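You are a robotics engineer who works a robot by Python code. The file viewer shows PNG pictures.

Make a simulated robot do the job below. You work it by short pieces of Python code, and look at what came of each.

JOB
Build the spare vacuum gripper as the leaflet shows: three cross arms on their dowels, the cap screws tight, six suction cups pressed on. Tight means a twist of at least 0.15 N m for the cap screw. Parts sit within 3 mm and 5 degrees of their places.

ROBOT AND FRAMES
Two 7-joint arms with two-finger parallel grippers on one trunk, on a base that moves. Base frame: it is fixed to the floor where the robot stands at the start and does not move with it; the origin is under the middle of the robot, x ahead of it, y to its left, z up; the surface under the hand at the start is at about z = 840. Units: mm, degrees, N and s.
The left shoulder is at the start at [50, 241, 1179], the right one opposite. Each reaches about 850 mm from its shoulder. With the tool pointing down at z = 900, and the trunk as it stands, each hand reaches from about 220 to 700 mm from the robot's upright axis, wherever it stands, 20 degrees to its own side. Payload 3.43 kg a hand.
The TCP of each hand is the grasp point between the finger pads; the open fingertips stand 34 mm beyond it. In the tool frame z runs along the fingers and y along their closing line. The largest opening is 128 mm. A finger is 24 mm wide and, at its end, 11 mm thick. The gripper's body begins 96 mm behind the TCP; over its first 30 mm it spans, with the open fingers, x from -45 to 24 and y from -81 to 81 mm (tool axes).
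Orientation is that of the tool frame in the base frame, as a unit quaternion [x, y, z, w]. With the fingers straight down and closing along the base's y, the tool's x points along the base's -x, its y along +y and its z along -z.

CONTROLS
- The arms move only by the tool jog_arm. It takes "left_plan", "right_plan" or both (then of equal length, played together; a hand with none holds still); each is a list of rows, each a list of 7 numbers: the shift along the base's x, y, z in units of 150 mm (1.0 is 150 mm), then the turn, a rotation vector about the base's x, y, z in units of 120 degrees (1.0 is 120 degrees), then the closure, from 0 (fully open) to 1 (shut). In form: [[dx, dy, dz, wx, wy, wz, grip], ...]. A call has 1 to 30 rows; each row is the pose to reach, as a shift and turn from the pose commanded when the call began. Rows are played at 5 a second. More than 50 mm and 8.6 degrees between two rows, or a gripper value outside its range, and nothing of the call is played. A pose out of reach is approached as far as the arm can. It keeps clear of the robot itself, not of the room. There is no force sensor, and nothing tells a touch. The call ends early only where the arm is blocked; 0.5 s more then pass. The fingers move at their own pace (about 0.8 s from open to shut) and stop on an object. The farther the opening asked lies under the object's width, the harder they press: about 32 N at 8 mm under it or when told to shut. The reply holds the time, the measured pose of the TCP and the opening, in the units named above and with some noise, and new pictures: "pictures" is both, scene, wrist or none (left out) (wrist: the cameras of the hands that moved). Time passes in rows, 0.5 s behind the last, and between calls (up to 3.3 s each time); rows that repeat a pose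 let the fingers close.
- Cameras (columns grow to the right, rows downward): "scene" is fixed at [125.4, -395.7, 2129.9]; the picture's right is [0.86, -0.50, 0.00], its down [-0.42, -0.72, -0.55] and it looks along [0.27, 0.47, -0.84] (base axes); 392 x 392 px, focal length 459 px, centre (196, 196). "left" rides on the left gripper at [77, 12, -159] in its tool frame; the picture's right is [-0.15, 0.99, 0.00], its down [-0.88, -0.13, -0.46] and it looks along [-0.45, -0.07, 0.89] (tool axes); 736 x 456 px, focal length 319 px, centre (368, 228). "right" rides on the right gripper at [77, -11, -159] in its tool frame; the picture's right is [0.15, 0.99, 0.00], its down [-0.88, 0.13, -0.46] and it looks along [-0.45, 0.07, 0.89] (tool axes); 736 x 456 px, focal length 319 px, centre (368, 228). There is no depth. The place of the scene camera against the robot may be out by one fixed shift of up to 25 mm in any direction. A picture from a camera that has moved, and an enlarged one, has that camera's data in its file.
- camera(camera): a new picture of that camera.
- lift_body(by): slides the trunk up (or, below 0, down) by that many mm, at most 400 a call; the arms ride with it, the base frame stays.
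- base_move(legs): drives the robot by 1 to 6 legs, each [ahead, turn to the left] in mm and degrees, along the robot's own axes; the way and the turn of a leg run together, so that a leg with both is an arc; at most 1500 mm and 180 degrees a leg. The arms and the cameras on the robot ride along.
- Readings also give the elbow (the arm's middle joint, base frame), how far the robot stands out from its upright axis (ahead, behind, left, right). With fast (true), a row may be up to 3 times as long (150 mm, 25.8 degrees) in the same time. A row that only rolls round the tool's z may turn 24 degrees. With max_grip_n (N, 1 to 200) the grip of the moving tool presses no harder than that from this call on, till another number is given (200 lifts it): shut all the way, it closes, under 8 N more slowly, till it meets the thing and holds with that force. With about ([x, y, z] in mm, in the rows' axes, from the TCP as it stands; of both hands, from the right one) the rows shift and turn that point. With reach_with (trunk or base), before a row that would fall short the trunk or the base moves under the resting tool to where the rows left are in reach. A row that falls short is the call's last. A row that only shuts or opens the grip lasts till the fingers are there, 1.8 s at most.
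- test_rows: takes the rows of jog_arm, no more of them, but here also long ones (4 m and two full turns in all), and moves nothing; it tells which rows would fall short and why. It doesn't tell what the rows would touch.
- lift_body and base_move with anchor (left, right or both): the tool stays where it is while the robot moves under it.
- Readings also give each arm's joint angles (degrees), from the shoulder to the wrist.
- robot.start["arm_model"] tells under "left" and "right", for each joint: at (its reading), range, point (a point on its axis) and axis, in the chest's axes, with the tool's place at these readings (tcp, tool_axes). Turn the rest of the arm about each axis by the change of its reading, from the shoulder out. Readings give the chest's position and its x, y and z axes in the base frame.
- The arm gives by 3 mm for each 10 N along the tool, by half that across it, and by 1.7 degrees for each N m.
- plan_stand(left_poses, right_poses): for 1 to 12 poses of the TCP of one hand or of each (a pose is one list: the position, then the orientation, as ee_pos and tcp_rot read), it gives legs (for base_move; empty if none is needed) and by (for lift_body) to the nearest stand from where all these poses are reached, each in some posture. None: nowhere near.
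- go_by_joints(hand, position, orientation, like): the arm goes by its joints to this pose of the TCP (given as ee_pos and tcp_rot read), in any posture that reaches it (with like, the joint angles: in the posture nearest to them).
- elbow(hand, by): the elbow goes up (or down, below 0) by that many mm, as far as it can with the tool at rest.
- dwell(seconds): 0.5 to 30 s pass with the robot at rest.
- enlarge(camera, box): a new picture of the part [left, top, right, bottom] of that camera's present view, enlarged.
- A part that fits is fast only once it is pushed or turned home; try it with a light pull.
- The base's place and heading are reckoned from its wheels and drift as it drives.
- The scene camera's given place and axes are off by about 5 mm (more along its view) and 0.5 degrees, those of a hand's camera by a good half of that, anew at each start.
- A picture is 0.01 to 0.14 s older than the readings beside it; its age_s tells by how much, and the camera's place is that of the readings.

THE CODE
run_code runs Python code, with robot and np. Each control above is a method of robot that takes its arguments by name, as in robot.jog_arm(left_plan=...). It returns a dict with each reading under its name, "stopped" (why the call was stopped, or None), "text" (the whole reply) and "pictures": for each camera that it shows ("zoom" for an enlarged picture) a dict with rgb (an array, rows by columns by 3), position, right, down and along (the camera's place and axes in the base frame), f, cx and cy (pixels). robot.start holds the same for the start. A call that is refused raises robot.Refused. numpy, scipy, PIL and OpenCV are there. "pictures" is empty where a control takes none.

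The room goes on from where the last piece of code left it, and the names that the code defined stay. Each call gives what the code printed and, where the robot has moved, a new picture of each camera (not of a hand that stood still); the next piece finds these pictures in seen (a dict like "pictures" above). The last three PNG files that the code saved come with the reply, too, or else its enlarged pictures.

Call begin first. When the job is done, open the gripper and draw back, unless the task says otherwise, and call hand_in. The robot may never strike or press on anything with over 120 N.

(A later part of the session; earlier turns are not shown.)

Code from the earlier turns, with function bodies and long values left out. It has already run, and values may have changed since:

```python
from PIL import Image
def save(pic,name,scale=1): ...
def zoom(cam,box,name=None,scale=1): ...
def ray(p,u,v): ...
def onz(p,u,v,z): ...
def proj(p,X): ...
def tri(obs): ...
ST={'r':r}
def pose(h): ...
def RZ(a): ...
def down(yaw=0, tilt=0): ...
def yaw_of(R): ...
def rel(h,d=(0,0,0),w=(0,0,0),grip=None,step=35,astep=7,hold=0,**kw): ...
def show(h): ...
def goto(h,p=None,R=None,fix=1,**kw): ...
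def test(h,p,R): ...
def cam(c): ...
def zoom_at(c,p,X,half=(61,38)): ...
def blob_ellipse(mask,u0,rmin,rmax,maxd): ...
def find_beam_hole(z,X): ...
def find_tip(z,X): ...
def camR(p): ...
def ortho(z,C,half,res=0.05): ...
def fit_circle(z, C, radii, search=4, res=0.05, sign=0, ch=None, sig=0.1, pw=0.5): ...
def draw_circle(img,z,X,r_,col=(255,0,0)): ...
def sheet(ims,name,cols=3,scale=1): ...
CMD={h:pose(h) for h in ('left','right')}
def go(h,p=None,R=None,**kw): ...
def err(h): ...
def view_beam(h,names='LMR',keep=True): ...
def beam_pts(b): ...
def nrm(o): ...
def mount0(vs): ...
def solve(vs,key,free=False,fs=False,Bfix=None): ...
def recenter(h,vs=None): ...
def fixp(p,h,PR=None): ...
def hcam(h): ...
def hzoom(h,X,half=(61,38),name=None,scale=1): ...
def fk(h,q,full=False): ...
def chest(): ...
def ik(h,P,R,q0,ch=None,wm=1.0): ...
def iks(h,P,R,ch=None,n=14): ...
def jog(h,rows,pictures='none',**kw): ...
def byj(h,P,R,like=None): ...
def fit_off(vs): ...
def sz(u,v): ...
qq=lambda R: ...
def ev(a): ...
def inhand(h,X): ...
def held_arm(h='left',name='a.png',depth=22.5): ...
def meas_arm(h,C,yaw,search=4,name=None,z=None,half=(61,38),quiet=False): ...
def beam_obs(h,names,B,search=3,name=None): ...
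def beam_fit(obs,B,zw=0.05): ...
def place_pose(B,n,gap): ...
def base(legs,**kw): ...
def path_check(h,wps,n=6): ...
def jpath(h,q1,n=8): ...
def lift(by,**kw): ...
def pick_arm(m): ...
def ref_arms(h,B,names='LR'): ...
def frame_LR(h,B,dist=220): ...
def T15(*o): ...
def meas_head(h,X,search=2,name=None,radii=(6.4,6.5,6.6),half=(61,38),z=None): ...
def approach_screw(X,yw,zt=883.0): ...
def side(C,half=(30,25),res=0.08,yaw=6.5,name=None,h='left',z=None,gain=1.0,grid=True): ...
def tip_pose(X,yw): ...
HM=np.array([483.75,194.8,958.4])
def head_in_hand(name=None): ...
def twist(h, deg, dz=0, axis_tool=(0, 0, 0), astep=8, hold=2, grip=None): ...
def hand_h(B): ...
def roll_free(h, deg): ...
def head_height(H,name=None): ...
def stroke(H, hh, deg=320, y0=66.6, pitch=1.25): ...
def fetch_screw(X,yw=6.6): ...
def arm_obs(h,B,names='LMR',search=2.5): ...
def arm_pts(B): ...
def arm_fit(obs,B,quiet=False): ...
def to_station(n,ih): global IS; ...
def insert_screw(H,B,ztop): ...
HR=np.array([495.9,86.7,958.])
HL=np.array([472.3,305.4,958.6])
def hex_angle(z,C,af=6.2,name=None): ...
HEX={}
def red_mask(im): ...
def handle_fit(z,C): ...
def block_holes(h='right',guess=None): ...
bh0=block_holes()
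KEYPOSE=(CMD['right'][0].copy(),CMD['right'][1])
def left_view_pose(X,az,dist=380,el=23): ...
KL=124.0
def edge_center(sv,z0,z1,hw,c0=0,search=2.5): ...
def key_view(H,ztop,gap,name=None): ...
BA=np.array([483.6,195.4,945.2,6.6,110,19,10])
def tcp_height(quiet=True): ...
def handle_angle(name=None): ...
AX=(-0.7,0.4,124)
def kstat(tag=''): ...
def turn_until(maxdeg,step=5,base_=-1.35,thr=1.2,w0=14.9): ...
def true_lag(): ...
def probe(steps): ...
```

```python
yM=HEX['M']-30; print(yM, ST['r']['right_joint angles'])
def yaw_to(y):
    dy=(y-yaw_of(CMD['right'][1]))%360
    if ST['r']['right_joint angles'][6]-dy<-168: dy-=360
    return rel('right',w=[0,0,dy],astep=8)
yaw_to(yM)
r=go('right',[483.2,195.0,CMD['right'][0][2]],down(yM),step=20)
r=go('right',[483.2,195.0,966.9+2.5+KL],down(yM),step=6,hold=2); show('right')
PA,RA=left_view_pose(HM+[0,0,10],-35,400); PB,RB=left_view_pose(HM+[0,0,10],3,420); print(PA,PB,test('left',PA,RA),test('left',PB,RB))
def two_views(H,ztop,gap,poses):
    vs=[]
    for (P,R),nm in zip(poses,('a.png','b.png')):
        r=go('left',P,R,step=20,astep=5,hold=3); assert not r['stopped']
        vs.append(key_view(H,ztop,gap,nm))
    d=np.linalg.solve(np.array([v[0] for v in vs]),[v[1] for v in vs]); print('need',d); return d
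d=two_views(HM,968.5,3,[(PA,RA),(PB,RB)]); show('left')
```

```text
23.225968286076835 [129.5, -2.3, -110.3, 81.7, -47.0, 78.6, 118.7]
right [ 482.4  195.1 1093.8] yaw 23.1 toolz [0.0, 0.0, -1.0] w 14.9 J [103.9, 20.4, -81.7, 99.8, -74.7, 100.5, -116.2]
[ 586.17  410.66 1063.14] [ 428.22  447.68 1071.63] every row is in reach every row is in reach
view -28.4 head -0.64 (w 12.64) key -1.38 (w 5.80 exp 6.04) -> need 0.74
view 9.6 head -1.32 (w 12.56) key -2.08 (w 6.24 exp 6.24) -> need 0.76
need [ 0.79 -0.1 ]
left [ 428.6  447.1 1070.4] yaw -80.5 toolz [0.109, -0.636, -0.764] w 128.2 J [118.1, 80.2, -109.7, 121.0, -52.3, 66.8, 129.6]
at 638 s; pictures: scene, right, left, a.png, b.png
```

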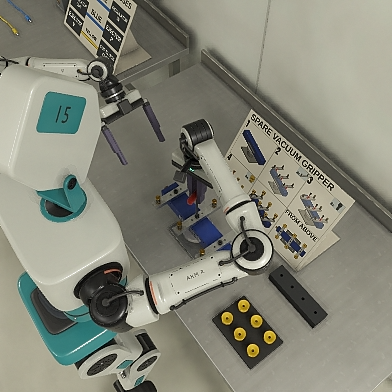

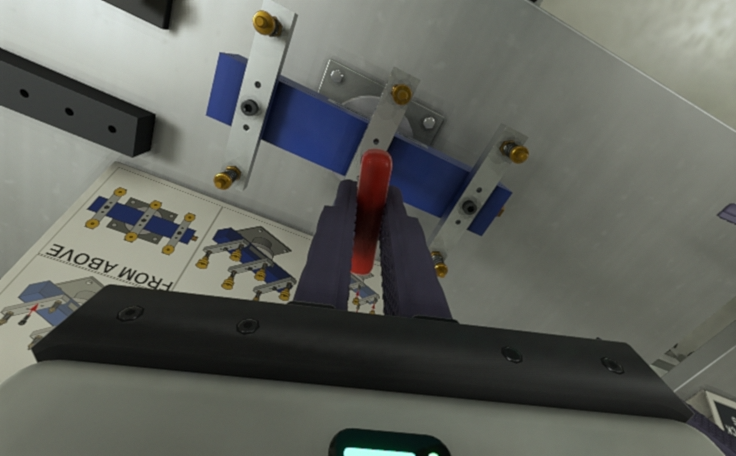

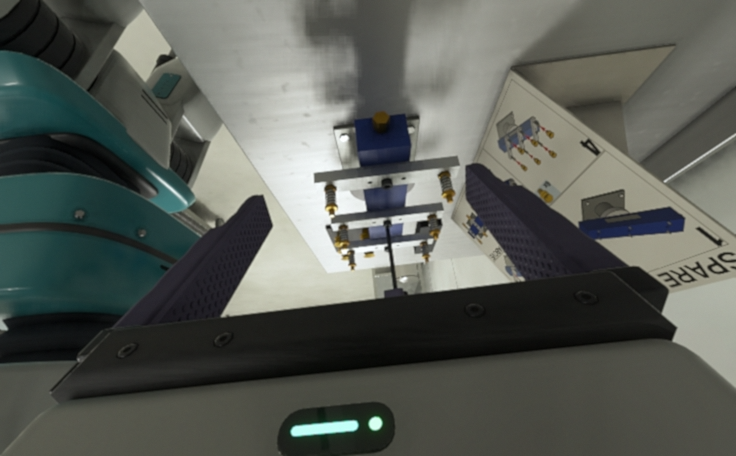

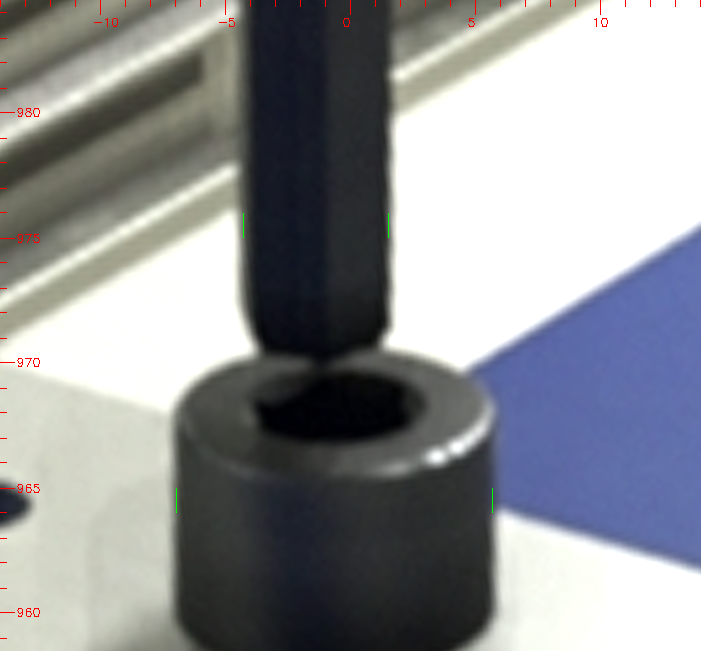

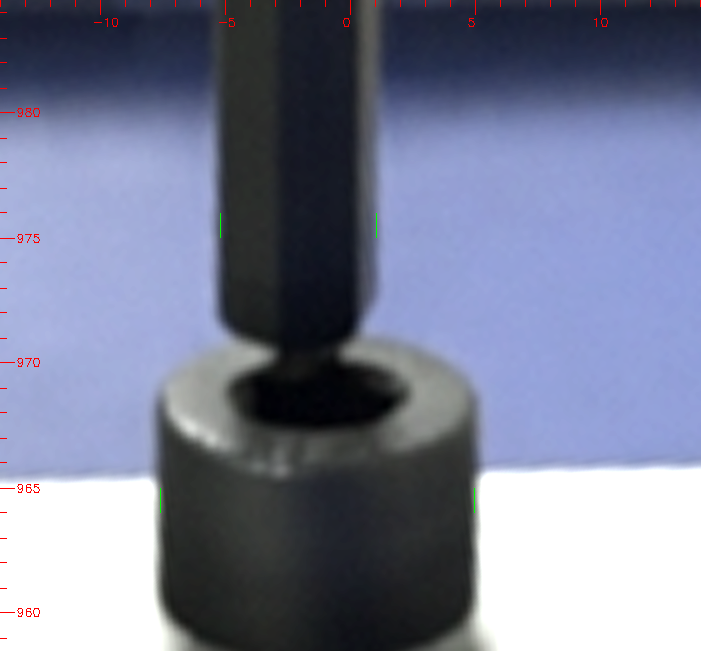

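```python
def key_in(H,d,ztop=968.5,drop=2.0):
    r=rel('right',[d[0]*0.8,d[1]*0.8,-drop],step=1.0,hold=2)
    for i in range(3):
        v=key_view(H,ztop,1,'a.png')
        if abs(v[1])<0.3: break
        r=rel('right',[v[0][0]*v[1]*0.7,v[0][1]*v[1]*0.7,0],hold=2)
    h0,B0=tcp_height(False); z0=CMD['right'][0][2]; print(h0)
    for dz in (2,2,1.5,1):
        r=rel('right',[0,0,-dz],step=0.7,hold=2); h1,B1=tcp_height(); print('cmd down %.1f real %.2f'%(z0-CMD['right'][0][2],h0-h1),B1[:4]-B0[:4])
        if (z0-CMD['right'][0][2])-(h0-h1)>0.9: break
    v=key_view(H,ztop,1,'b.png')
key_in(HM,d)
```

```text
view 9.6 head -0.92 (w 12.56) key -0.80 (w 6.16 exp 6.24) -> need -0.12
arms [483.72 196.03 943.72   6.86] ['L-', 'L+', 'M-', 'R-', 'R+'] rms 0.182
133.68270678467388
cmd down 2.0 real 2.19 [-0.06 -0.03  0.19 -0.01]
cmd down 4.0 real 4.96 [-0.05 -0.22  0.96 -0.01]
cmd down 5.5 real 5.89 [-0.05 -0.28  0.39 -0.01]
cmd down 6.5 real 5.91 [-0.05 -0.29 -0.59  0.  ]
view 9.6 head -0.84 (w 12.56) key -0.64 (w 6.16 exp 6.24) -> need -0.20
at 644 s; pictures: scene, right, a.png, b.png
```

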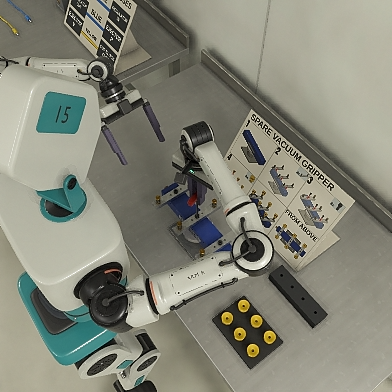

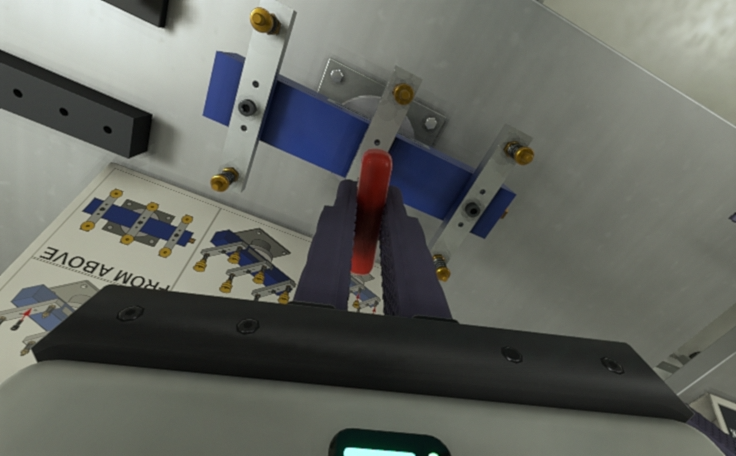

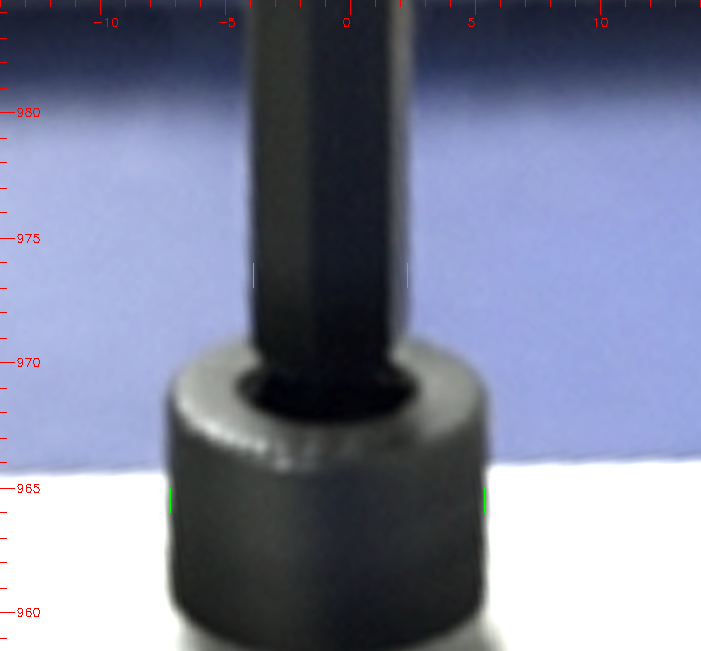

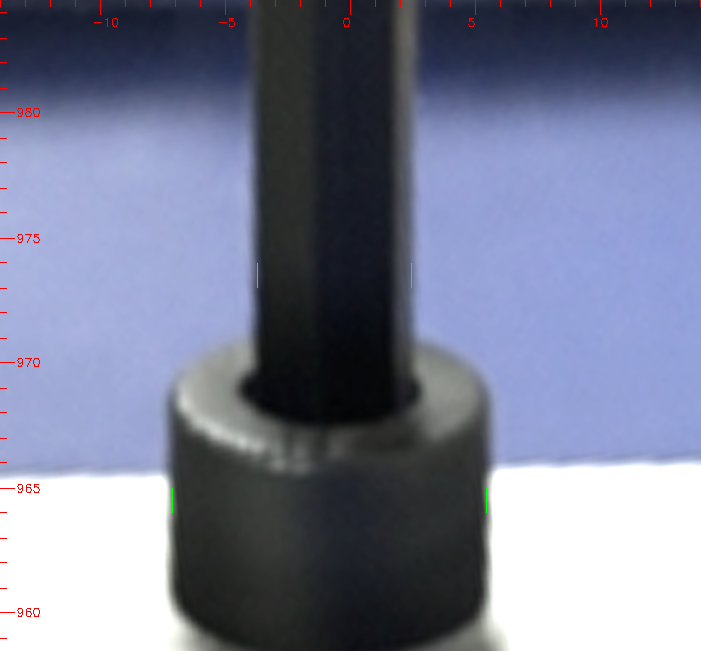

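```python
def tighten(first,maxdeg,thr=0.6):
    r=twist('right',first,dz=-1.25*first/360,axis_tool=AX,astep=6); kstat(first); tot=first; lags=[]
    while tot<maxdeg and ST['r']['right_joint angles'][6]<163:
        r=twist('right',5,dz=-1.25*5/360,axis_tool=AX,astep=2.5,hold=1); tot+=5
        if r['stopped']: break
        lags.append(round(float(err('right')[5]),2))
        if r['right_gripper_width']>15.3 or (len(lags)>1 and min(lags[-2:])>thr) or lags[-1]>0.9: break
    print('total',tot,lags); kstat(); return tot
tot=tighten(150,275)
probe([0,-1.5,1.5])
v=key_view(HM,968.5,1,'b.png')
```

```text
150 yaw -126.8 lag -0.25 pos [-1.31 -0.86  2.52] w 14.9 handle -1.36 J7 29.8
total 275 [0.04, 0.21, 0.06, -0.12, -0.1, -0.16, -0.04, -0.01, -0.2, -0.02, 0.06, 0.01, 0.07, 0.34, 0.34, 0.06, 0.2, 0.52, 0.09, 0.47, 0.34, 0.31, 0.53, 0.7, 0.58]
 yaw 108.2 lag 0.58 pos [-0.91 -0.92  1.35] w 14.9 handle -1.42 J7 146.5
turn 0 vision lag 0.66 reading 0.58 [484.56 195.34 942.41] w 14.9 handle -1.42
turn -1.5 vision lag 0.09 reading -0.03 [484.59 195.32 942.51] w 14.9 handle -1.43
turn 1.5 vision lag 0.51 reading 0.49 [484.54 195.36 942.28] w 14.9 handle -1.43
view 9.6 head -0.58 (w 12.52) key -0.55 (w 6.31 exp 6.43) -> need -0.03
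at 671 s; pictures: scene, right, b.png
```

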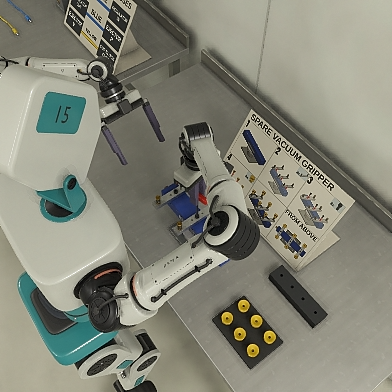

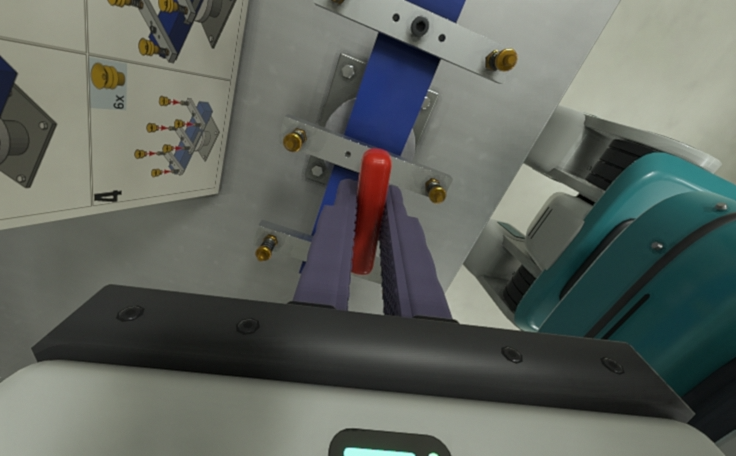

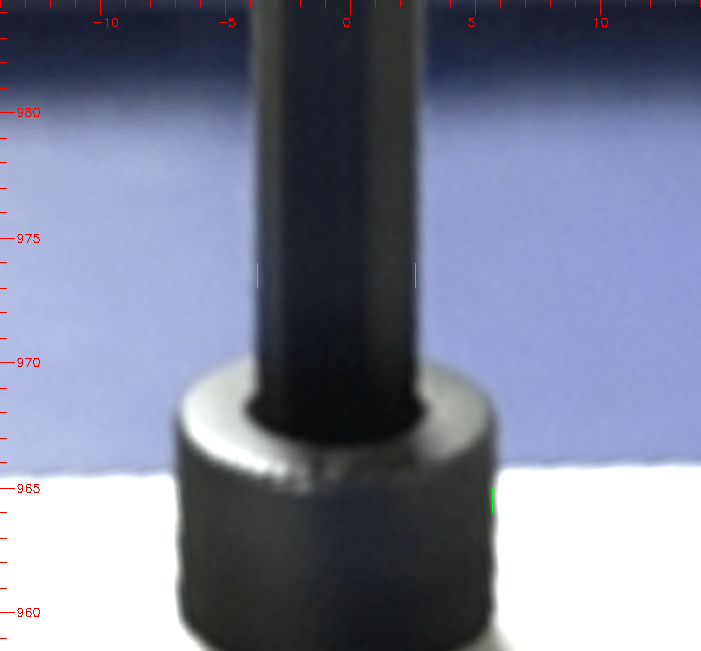

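```python
probe([10,-2])
r=rel('right',[0,0,8],step=1.5,hold=1); r=rel('right',[0,0,14],step=5,hold=1); print(err('right'),handle_angle())
yR=HEX['R']-30
yaw_to(yR)
r=go('right',[495.9,86.0,CMD['right'][0][2]],down(yR),step=20); assert not r['stopped']
r=go('right',[495.9,86.0,966.5+2.5+KL],down(yR),step=6,hold=2); show('right')
PA,RA=left_view_pose(HR+[0,0,10],-30,420); PB,RB=left_view_pose(HR+[0,0,10],2,440); print(PA,PB,test('left',PA,RA),test('left',PB,RB))
```

```text
turn 10 vision lag 0.85 reading 0.86 [484.53 195.35 942.36] w 14.9 handle -1.28
turn -2 vision lag -0.03 reading 0.00 [484.56 195.32 942.44] w 14.9 handle -1.30
[-0.03 -1.25 -1.45  0.    0.   -0.09] -1.2159015166745069
right [ 496.3   85.9 1093.1] yaw 17.9 toolz [0.0, 0.0, -1.0] w 14.9 J [104.2, 39.8, -82.3, 108.9, -73.9, 102.1, -121.3]
[ 587.06  329.02 1071.23] [ 441.81  360.29 1079.72] every row is in reach every row is in reach
at 689 s; pictures: scene, right, 1090_zoom.png, 1091_zoom.png, 1094_zoom.png
```

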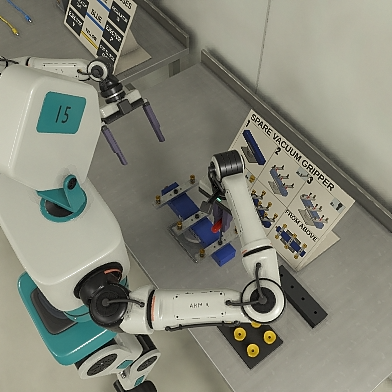

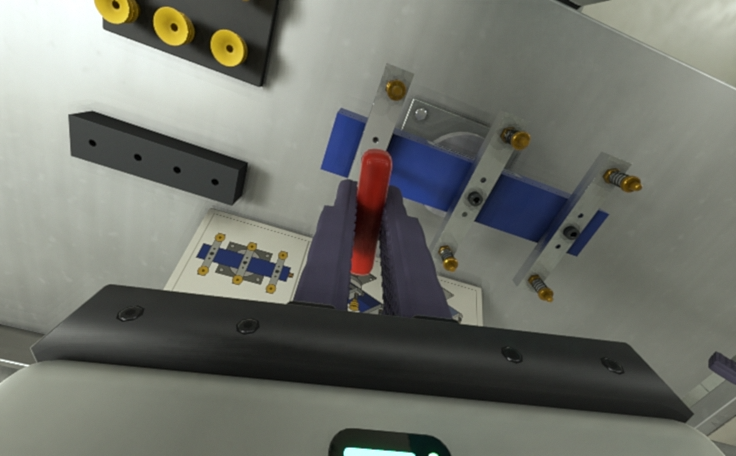

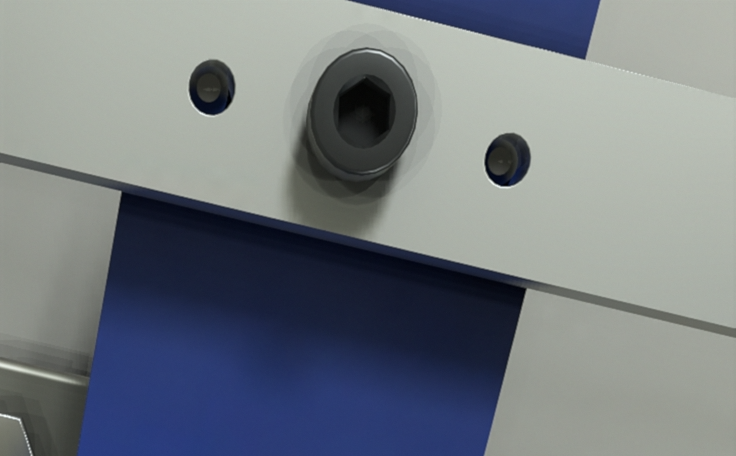

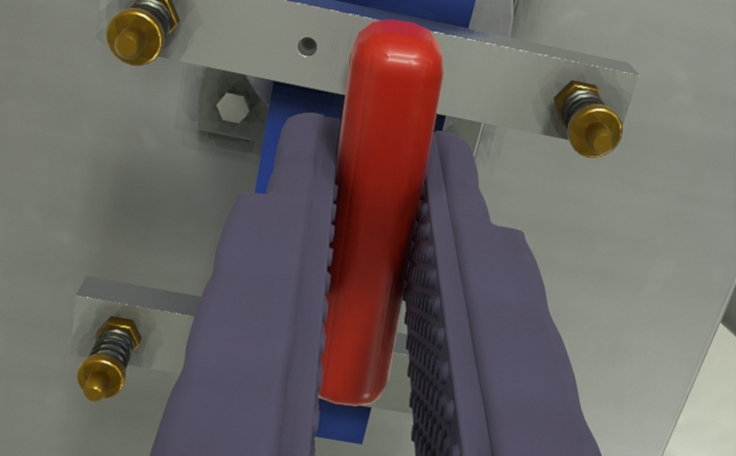

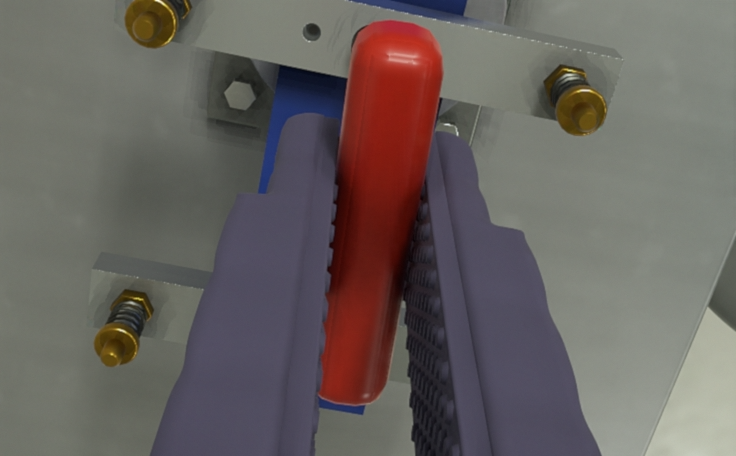

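```python
d=two_views(HR,968.5,3,[(PA,RA),(PB,RB)]); show('left')
```

```text
view -23.4 head 1.20 (w 12.56) key 0.98 (w 6.13 exp 6.37) -> need 0.22
view 8.6 head 0.38 (w 12.44) key -0.04 (w 5.84 exp 6.08) -> need 0.42
need [0.38 0.32]
left [ 442.1  360.3 1079.7] yaw -81.5 toolz [0.093, -0.638, -0.765] w 128.2 J [121.3, 64.9, -113.1, 123.5, -52.0, 54.4, 140.8]
at 694 s; pictures: scene, left, a.png, b.png
```

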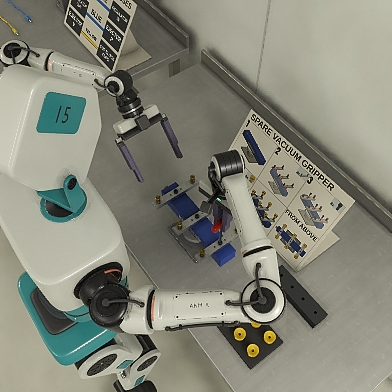

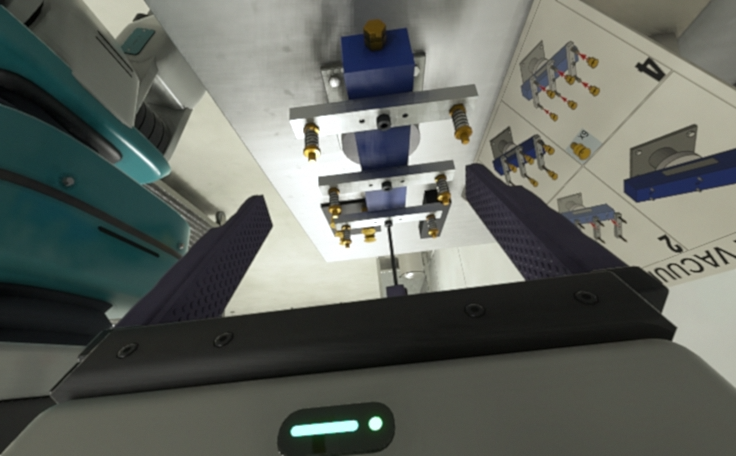

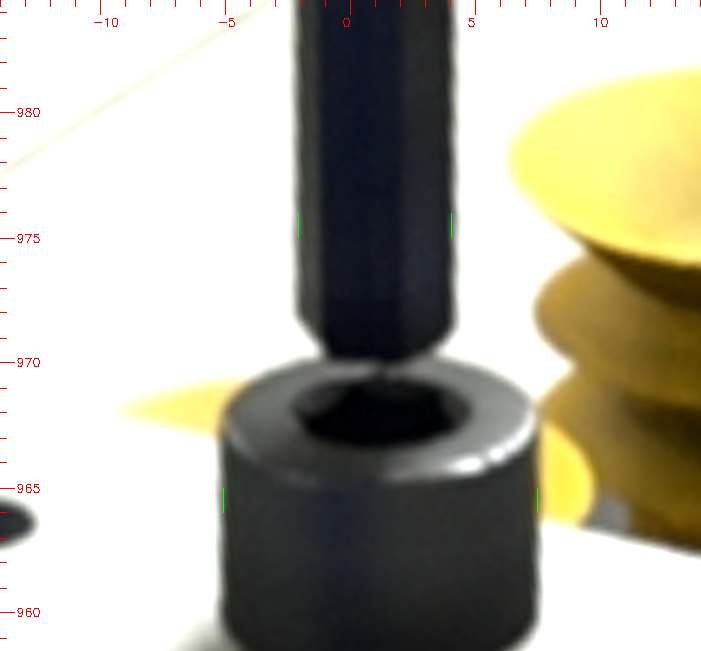

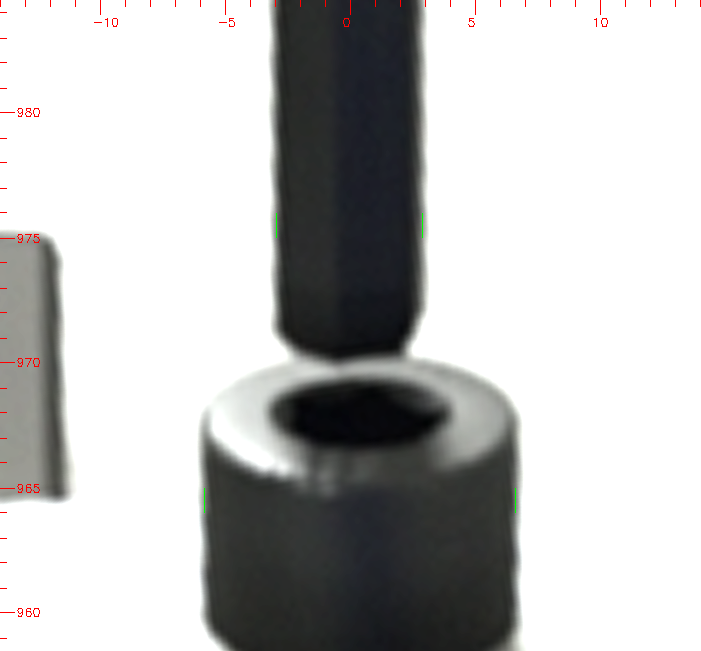

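```python
key_in(HR,d,968.0,2.2)
```

```text
view 8.6 head 0.64 (w 12.40) key 1.00 (w 5.84 exp 6.08) -> need -0.36
view 8.6 head 0.56 (w 12.40) key 1.04 (w 5.84 exp 6.08) -> need -0.48
view 8.6 head 0.56 (w 12.40) key 1.04 (w 5.84 exp 6.08) -> need -0.48
arms [483.38 195.33 944.57   6.67] ['L-', 'L+', 'M-', 'M+', 'R-'] rms 0.167
132.2280480362424
cmd down 2.0 real 2.53 [-0.81  0.29  0.53 -0.01]
cmd down 4.0 real 4.54 [-0.8   0.22  0.54 -0.05]
cmd down 5.5 real 5.62 [-0.91  0.15  0.12 -0.  ]
cmd down 6.5 real 6.00 [-0.94  0.09 -0.5  -0.03]
view 8.6 head 0.56 (w 12.40) key 0.23 (w 5.84 exp 6.08) -> need 0.33
at 701 s; pictures: scene, right, a.png, b.png
```

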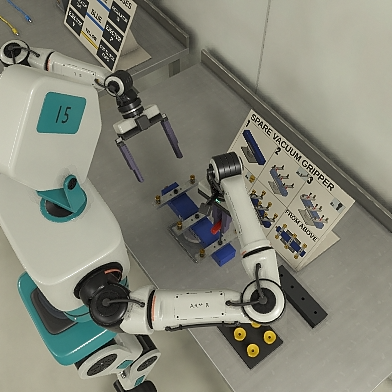

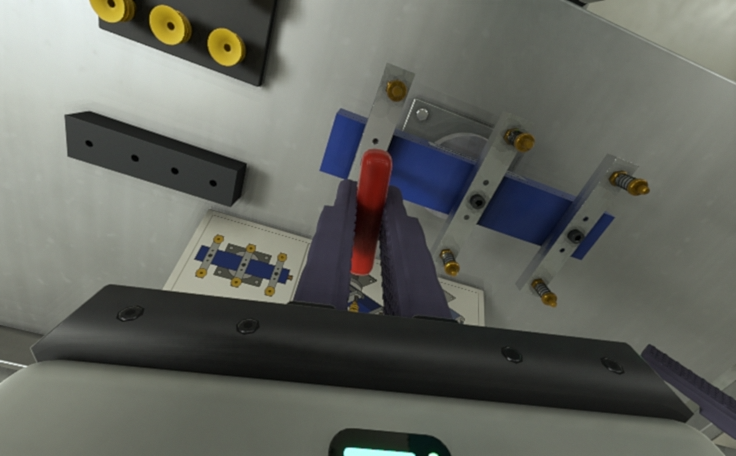

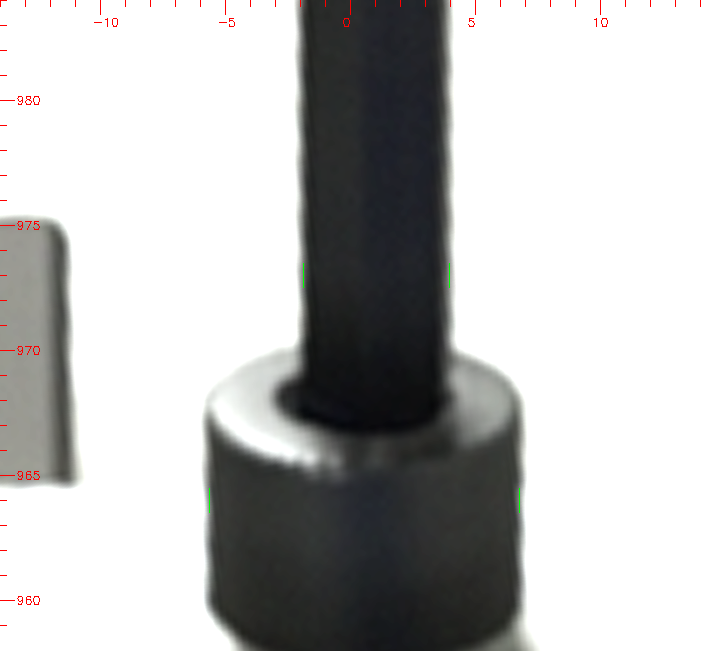

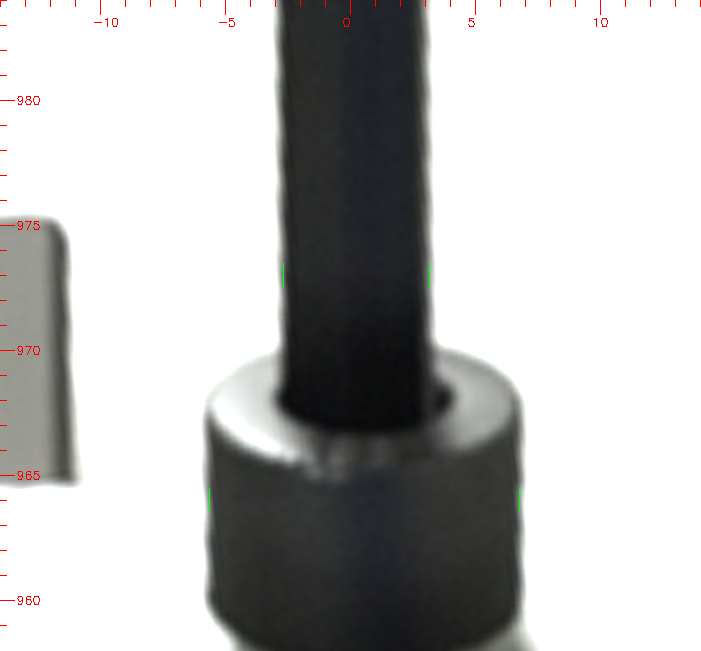

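```python
r=rel('right',[0.5,0,0],hold=1)
tot=tighten(180,290,thr=0.7)
probe([0,-2])
v=key_view(HR,967.5,1,'b.png')
```

```text
180 yaw -162.0 lag -0.25 pos [-1.07 -0.91  1.62] w 14.9 handle -1.42 J7 55.7
total 280 [-0.22, -0.17, 0.01, 0.09, 0.15, 0.21, -0.21, 0.13, 0.21, 0.35, 0.06, 0.45, 0.37, 0.34, 0.57, 0.34, 0.7, 0.43, 0.59, 0.96]
 yaw 98.0 lag 0.96 pos [-0.52 -0.47  1.67] w 14.9 handle -1.52 J7 150.7
turn 0 vision lag 0.13 reading 0.96 [483.7  194.81 945.2 ] w 14.9 handle -1.52
turn -2 vision lag 0.06 reading 0.01 [483.64 195.16 945.2 ] w 14.9 handle -1.49
view 8.6 head 1.02 (w 12.44) key 1.07 (w 6.26 exp 6.50) -> need -0.05
at 725 s; pictures: scene, right, b.png
```

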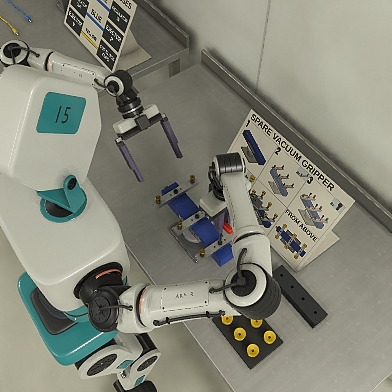

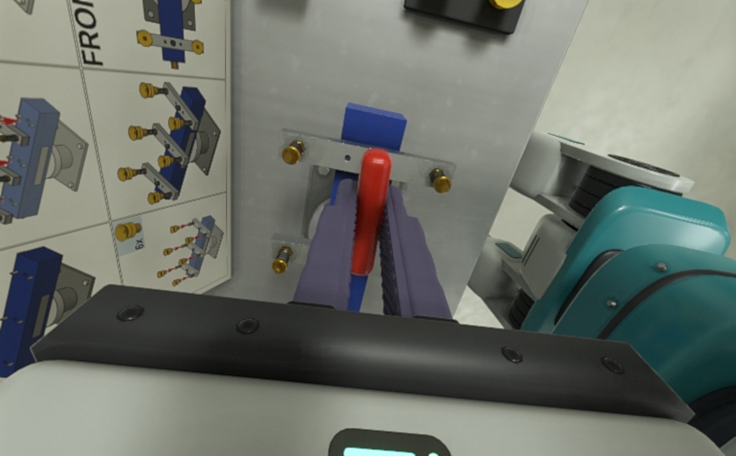

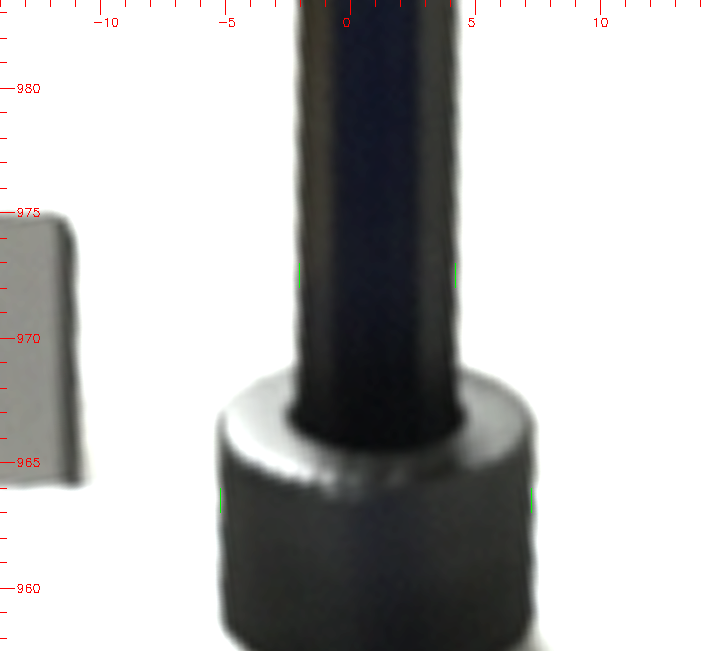

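```python
def stem_yaw():
    o=[]
    for sg in (-1,1):
        X=HR+sg*64*ev(6.6); X[2]=994; z=hzoom('right',X); f=fit_circle(z,X,np.arange(7.4,8.7,0.2),4,res=0.08,ch=[1,0.5,-1]); o.append(f)
    d=o[1]['X']-o[0]['X']; return np.degrees(np.arctan2(d[1],d[0])),np.linalg.norm(d),[(round(f['r'],1),round(float(f['score']),1)) for f in o]
print(stem_yaw())
r=twist('right',4,axis_tool=AX,astep=1,hold=2); print(stem_yaw(),err('right')[5])
r=twist('right',-2,axis_tool=AX,astep=1,hold=2); print(stem_yaw(),err('right')[5])
r=rel('right',[0,0,8],step=1.5,hold=1); r=rel('right',[0,0,14],step=5,hold=1); print(err('right'),handle_angle())
```

```text
(np.float64(6.738088749796043), np.float64(122.26470187238212), [(np.float64(7.4), 5.5), (np.float64(7.4), 7.4)])
(np.float64(6.548173557517777), np.float64(122.95283859692101), [(np.float64(7.4), 6.8), (np.float64(7.4), 6.8)]) 0.681836802171084
(np.float64(6.785529202952143), np.float64(122.36083135127002), [(np.float64(7.4), 5.5), (np.float64(7.4), 7.0)]) -0.34807030260671323
[-0.92 -1.07  1.57  0.25 -0.06 -0.1 ] -1.4052807172525876
at 730 s; pictures: scene, right, 1175_zoom.png, 1176_zoom.png, 1179_zoom.png
```

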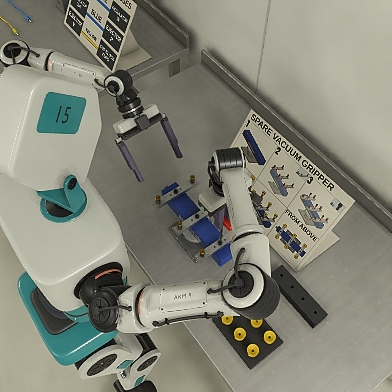

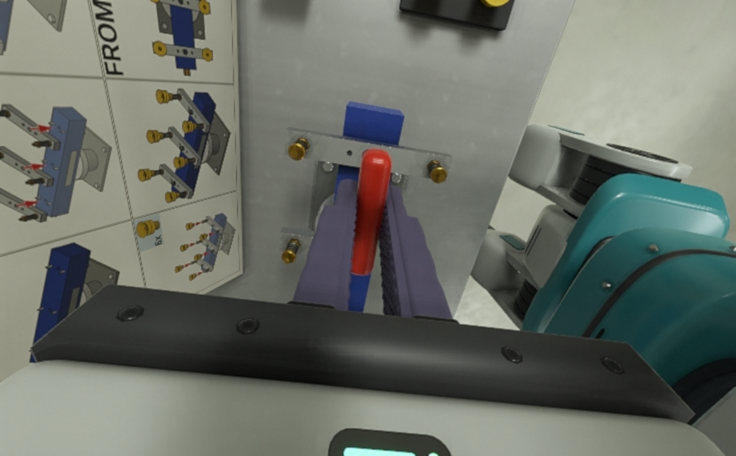

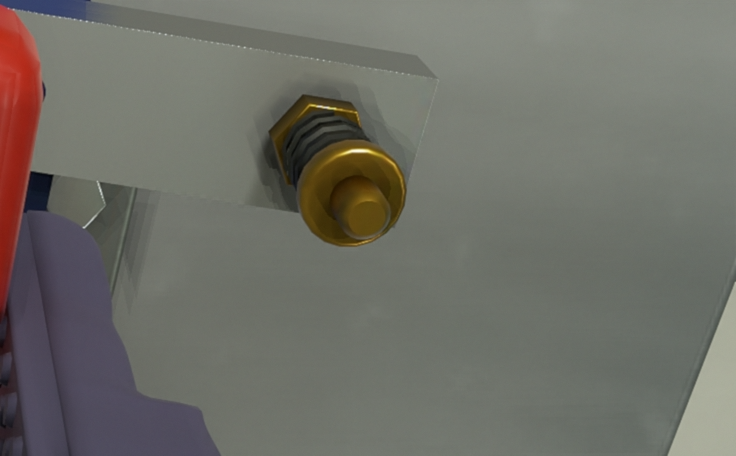

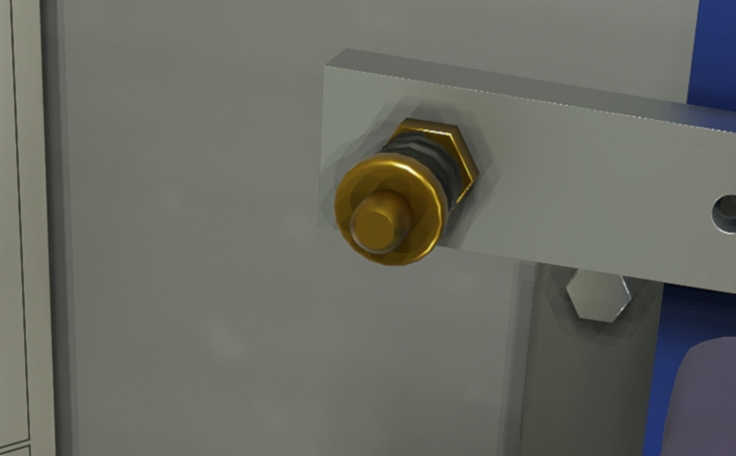

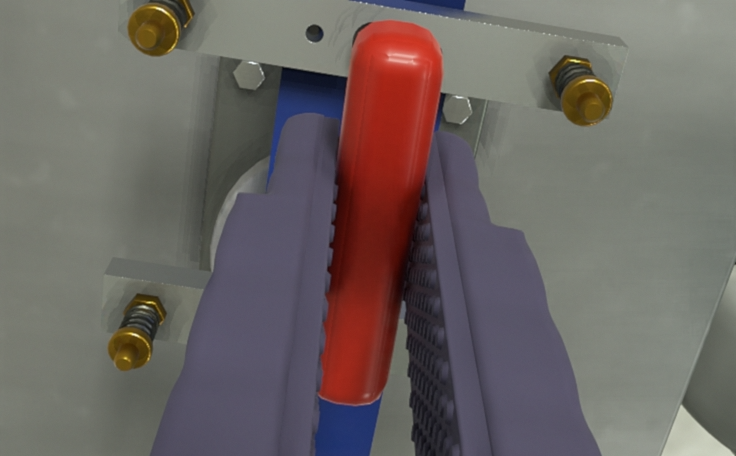

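```python
import glob,os,json
fs=sorted(glob.glob('/workdir/**/117*_zoom.png',recursive=True)); print(fs)
im=Image.open(fs[1]); print(im.info)
```

```text
['/workdir/runs/start0/pics/1170_zoom.png', '/workdir/runs/start0/pics/1172_zoom.png', '/workdir/runs/start0/pics/1173_zoom.png', '/workdir/runs/start0/pics/1175_zoom.png', '/workdir/runs/start0/pics/1176_zoom.png', '/workdir/runs/start0/pics/1179_zoom.png', '/workdir/runs/start0/pics/117_zoom.png']
{}
at 730 s; pictures: none, as the robot has not moved
```

```python
print(sorted(os.listdir('/workdir/runs/start0/pics'),key=lambda s:os.path.getmtime('/workdir/runs/start0/pics/'+s))[-22:])
ims=[np.array(Image.open(f).convert('RGB')) for f in fs[:5]]
sheet(ims,'a.png',2)
```

```text
['268_left.png', '000_right.json', '797_zoom.png', '506_zoom.json', '416_right.json', '125_zoom.json', '713_left.json', '086_zoom.png', '906_scene.png', '605_left.json', '201_right.json', '149_zoom.png', '346_zoom.json', '279_left.json', '061_left.png', '031_zoom.png', '544_right.json', '542_zoom.png', '877_scene.json', '1166_zoom.png', '840_scene.png', '564_zoom.json']
at 730 s; pictures: a.png
```

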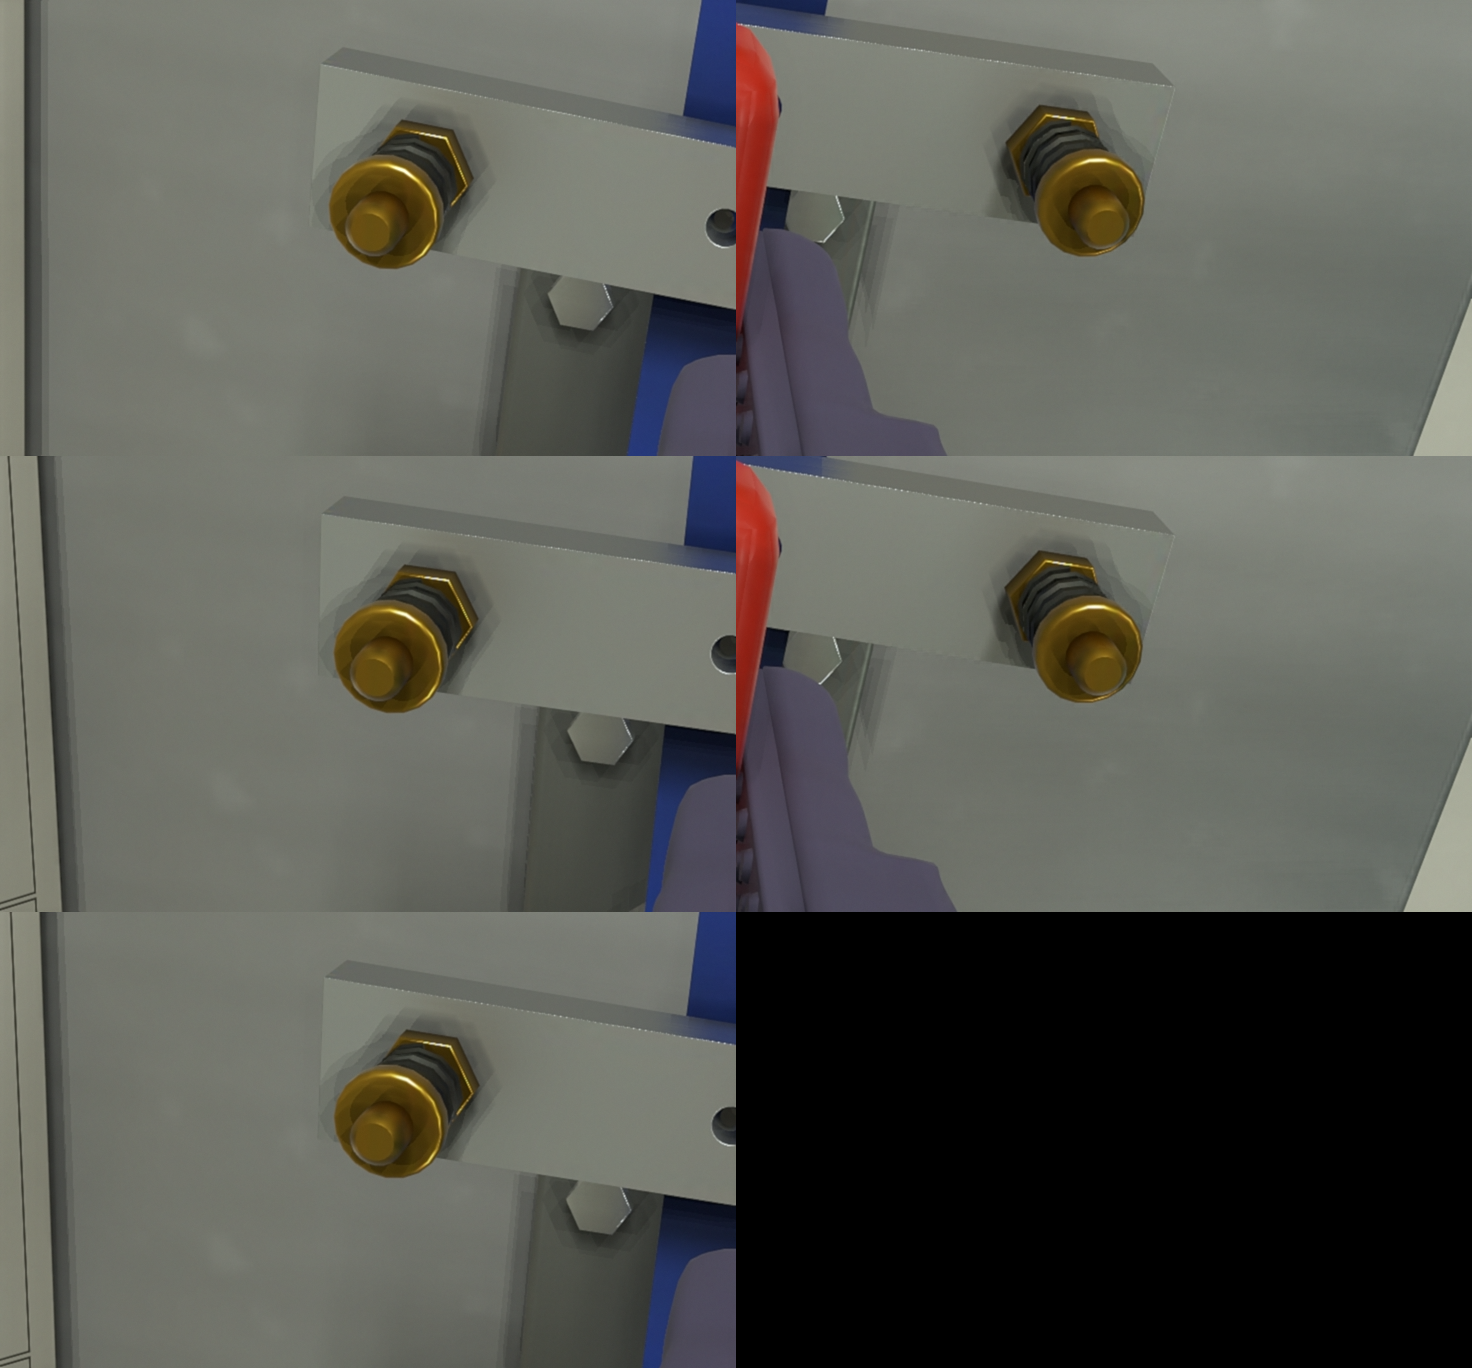

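```python
yaw_to(6.7)
r=go('right',[505,5,1110],down(6.7),step=20); assert not r['stopped']
r=go('right',[570,-70,1080],down(0),step=20); assert not r['stopped']
KP,KR=KEYPOSE
r=go('right',[KP[0],KP[1],1030],down(0),step=20); assert not r['stopped']
r=go('right',[KP[0],KP[1],1003],KR,step=8,hold=2); show('right'); print(err('right'))
bh=block_holes(); dd=np.array([a['X']-b['X'] for a,b in zip(bh,bh0)]); print(dd)
zk=hzoom('left',[640.6,-199,885],name='a.png',scale=1.3); sv=side([640.6,-199,885],(25,25),z=zk,name='b.png',gain=1.8,yaw=15)
```

```text
right [ 639.2 -198.3 1004.4] yaw 6.8 toolz [0.002, -0.004, -1.0] w 14.9 J [93.8, 59.1, -87.8, 72.2, -90.0, 95.8, -168.4]
[-1.4   0.75  1.4  -0.22 -0.13  0.07]
[ 634.52 -149.44  875.  ] 4.6 10.199056
[ 629.17 -104.7   875.  ] 4.6 8.853378
[623.83 -59.93 875.  ] 4.6 9.287327
[[-0.24 -0.61  0.  ]
 [-0.16 -0.68  0.  ]
 [-0.06 -0.7   0.  ]]
at 744 s; pictures: scene, right, a.png, b.png
```

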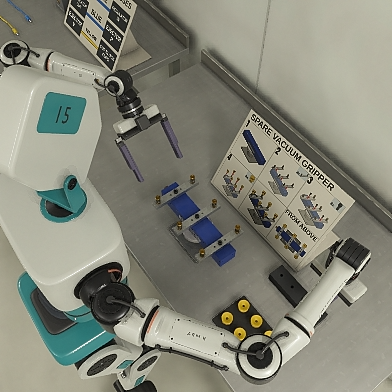

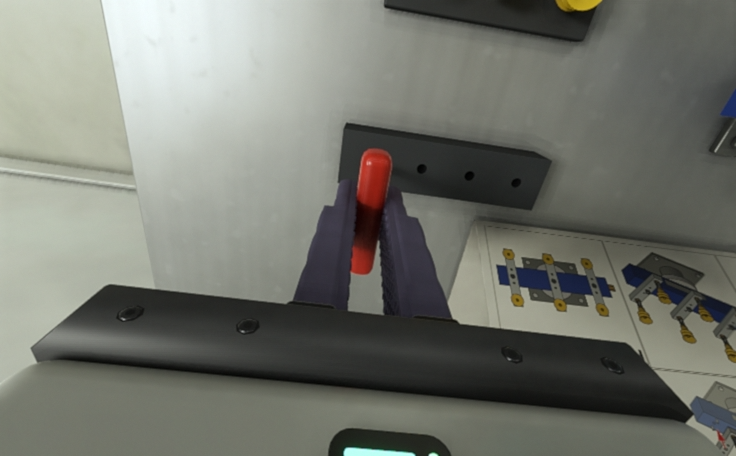

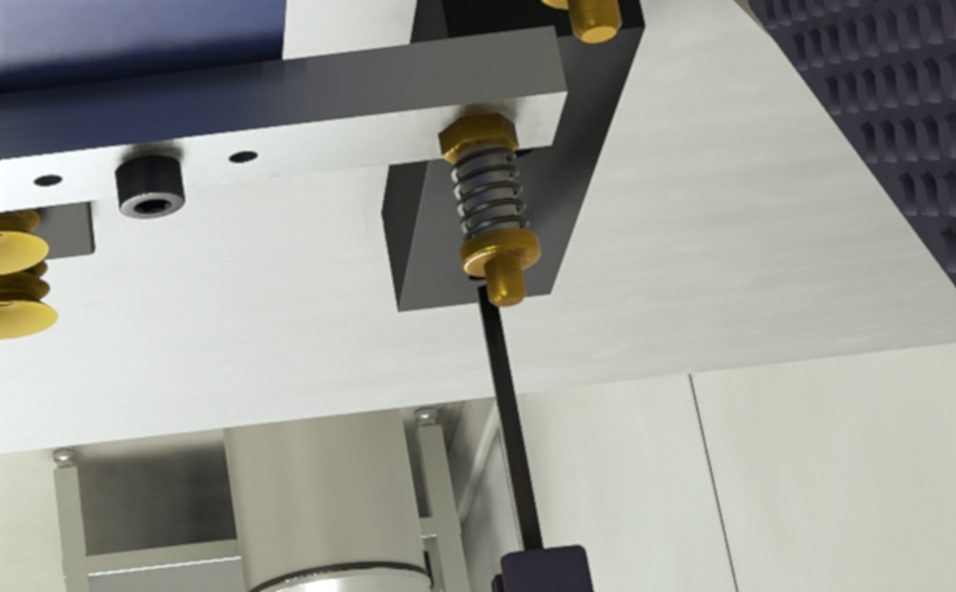

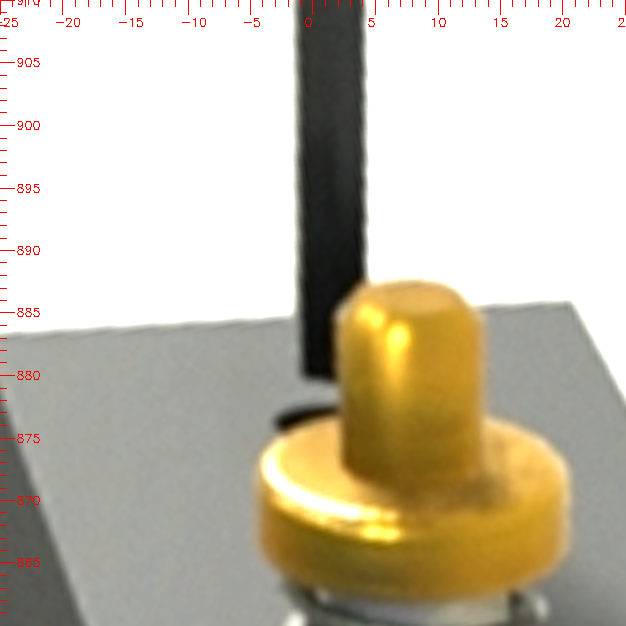

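```python
r=rel('right',[-0.3,-0.55,-2],step=1,hold=1)
ok=True
for zz in (998,995,990,980,971,968.3):
    r=go('right',[CMD['right'][0][0],CMD['right'][0][1],zz],step=1.5,hold=2)
    P=CMD['right'][0]; o=[fit_circle(hzoom('right',f['X']),f['X'],[4.6],3,res=0.06)['X'] for f in (bh0[0],bh0[2])]
    sp=np.linalg.norm(o[0]-o[1])/np.linalg.norm(bh0[0]['X']-bh0[2]['X']); hu=(1/sp-1)*(P[2]+156-875)
    print(zz,'held up %.2f'%hu,o[0]-bh0[0]['X'],err('right')[:3])
    if hu>1.8: ok=False; break
if ok:
    r=rel('right',grip=0.74,hold=3); r=rel('right',[0,0,60],step=12,hold=1)
    sv=side([640.6,-199,920],(50,60),res=0.12,name='a.png',gain=1.2,yaw=15)
```

```text
998 held up 0.60 [-0.5  -0.76  0.  ] [-0.4 -0.5  0.4]
995 held up 1.02 [-0.65 -0.77  0.  ] [0.2 0.9 0.7]
990 held up 0.95 [-0.63 -0.55  0.  ] [-0.8  0.6  1. ]
980 held up 0.79 [-0.61 -0.62  0.  ] [-0.9  0.   2.1]
971 held up 0.31 [-0.66 -0.5   0.  ] [-0.8  0.4  0.5]
968.3 held up 0.74 [-0.74 -0.66  0.  ] [0.6 0.1 0.2]
at 756 s; pictures: scene, right, a.png
```

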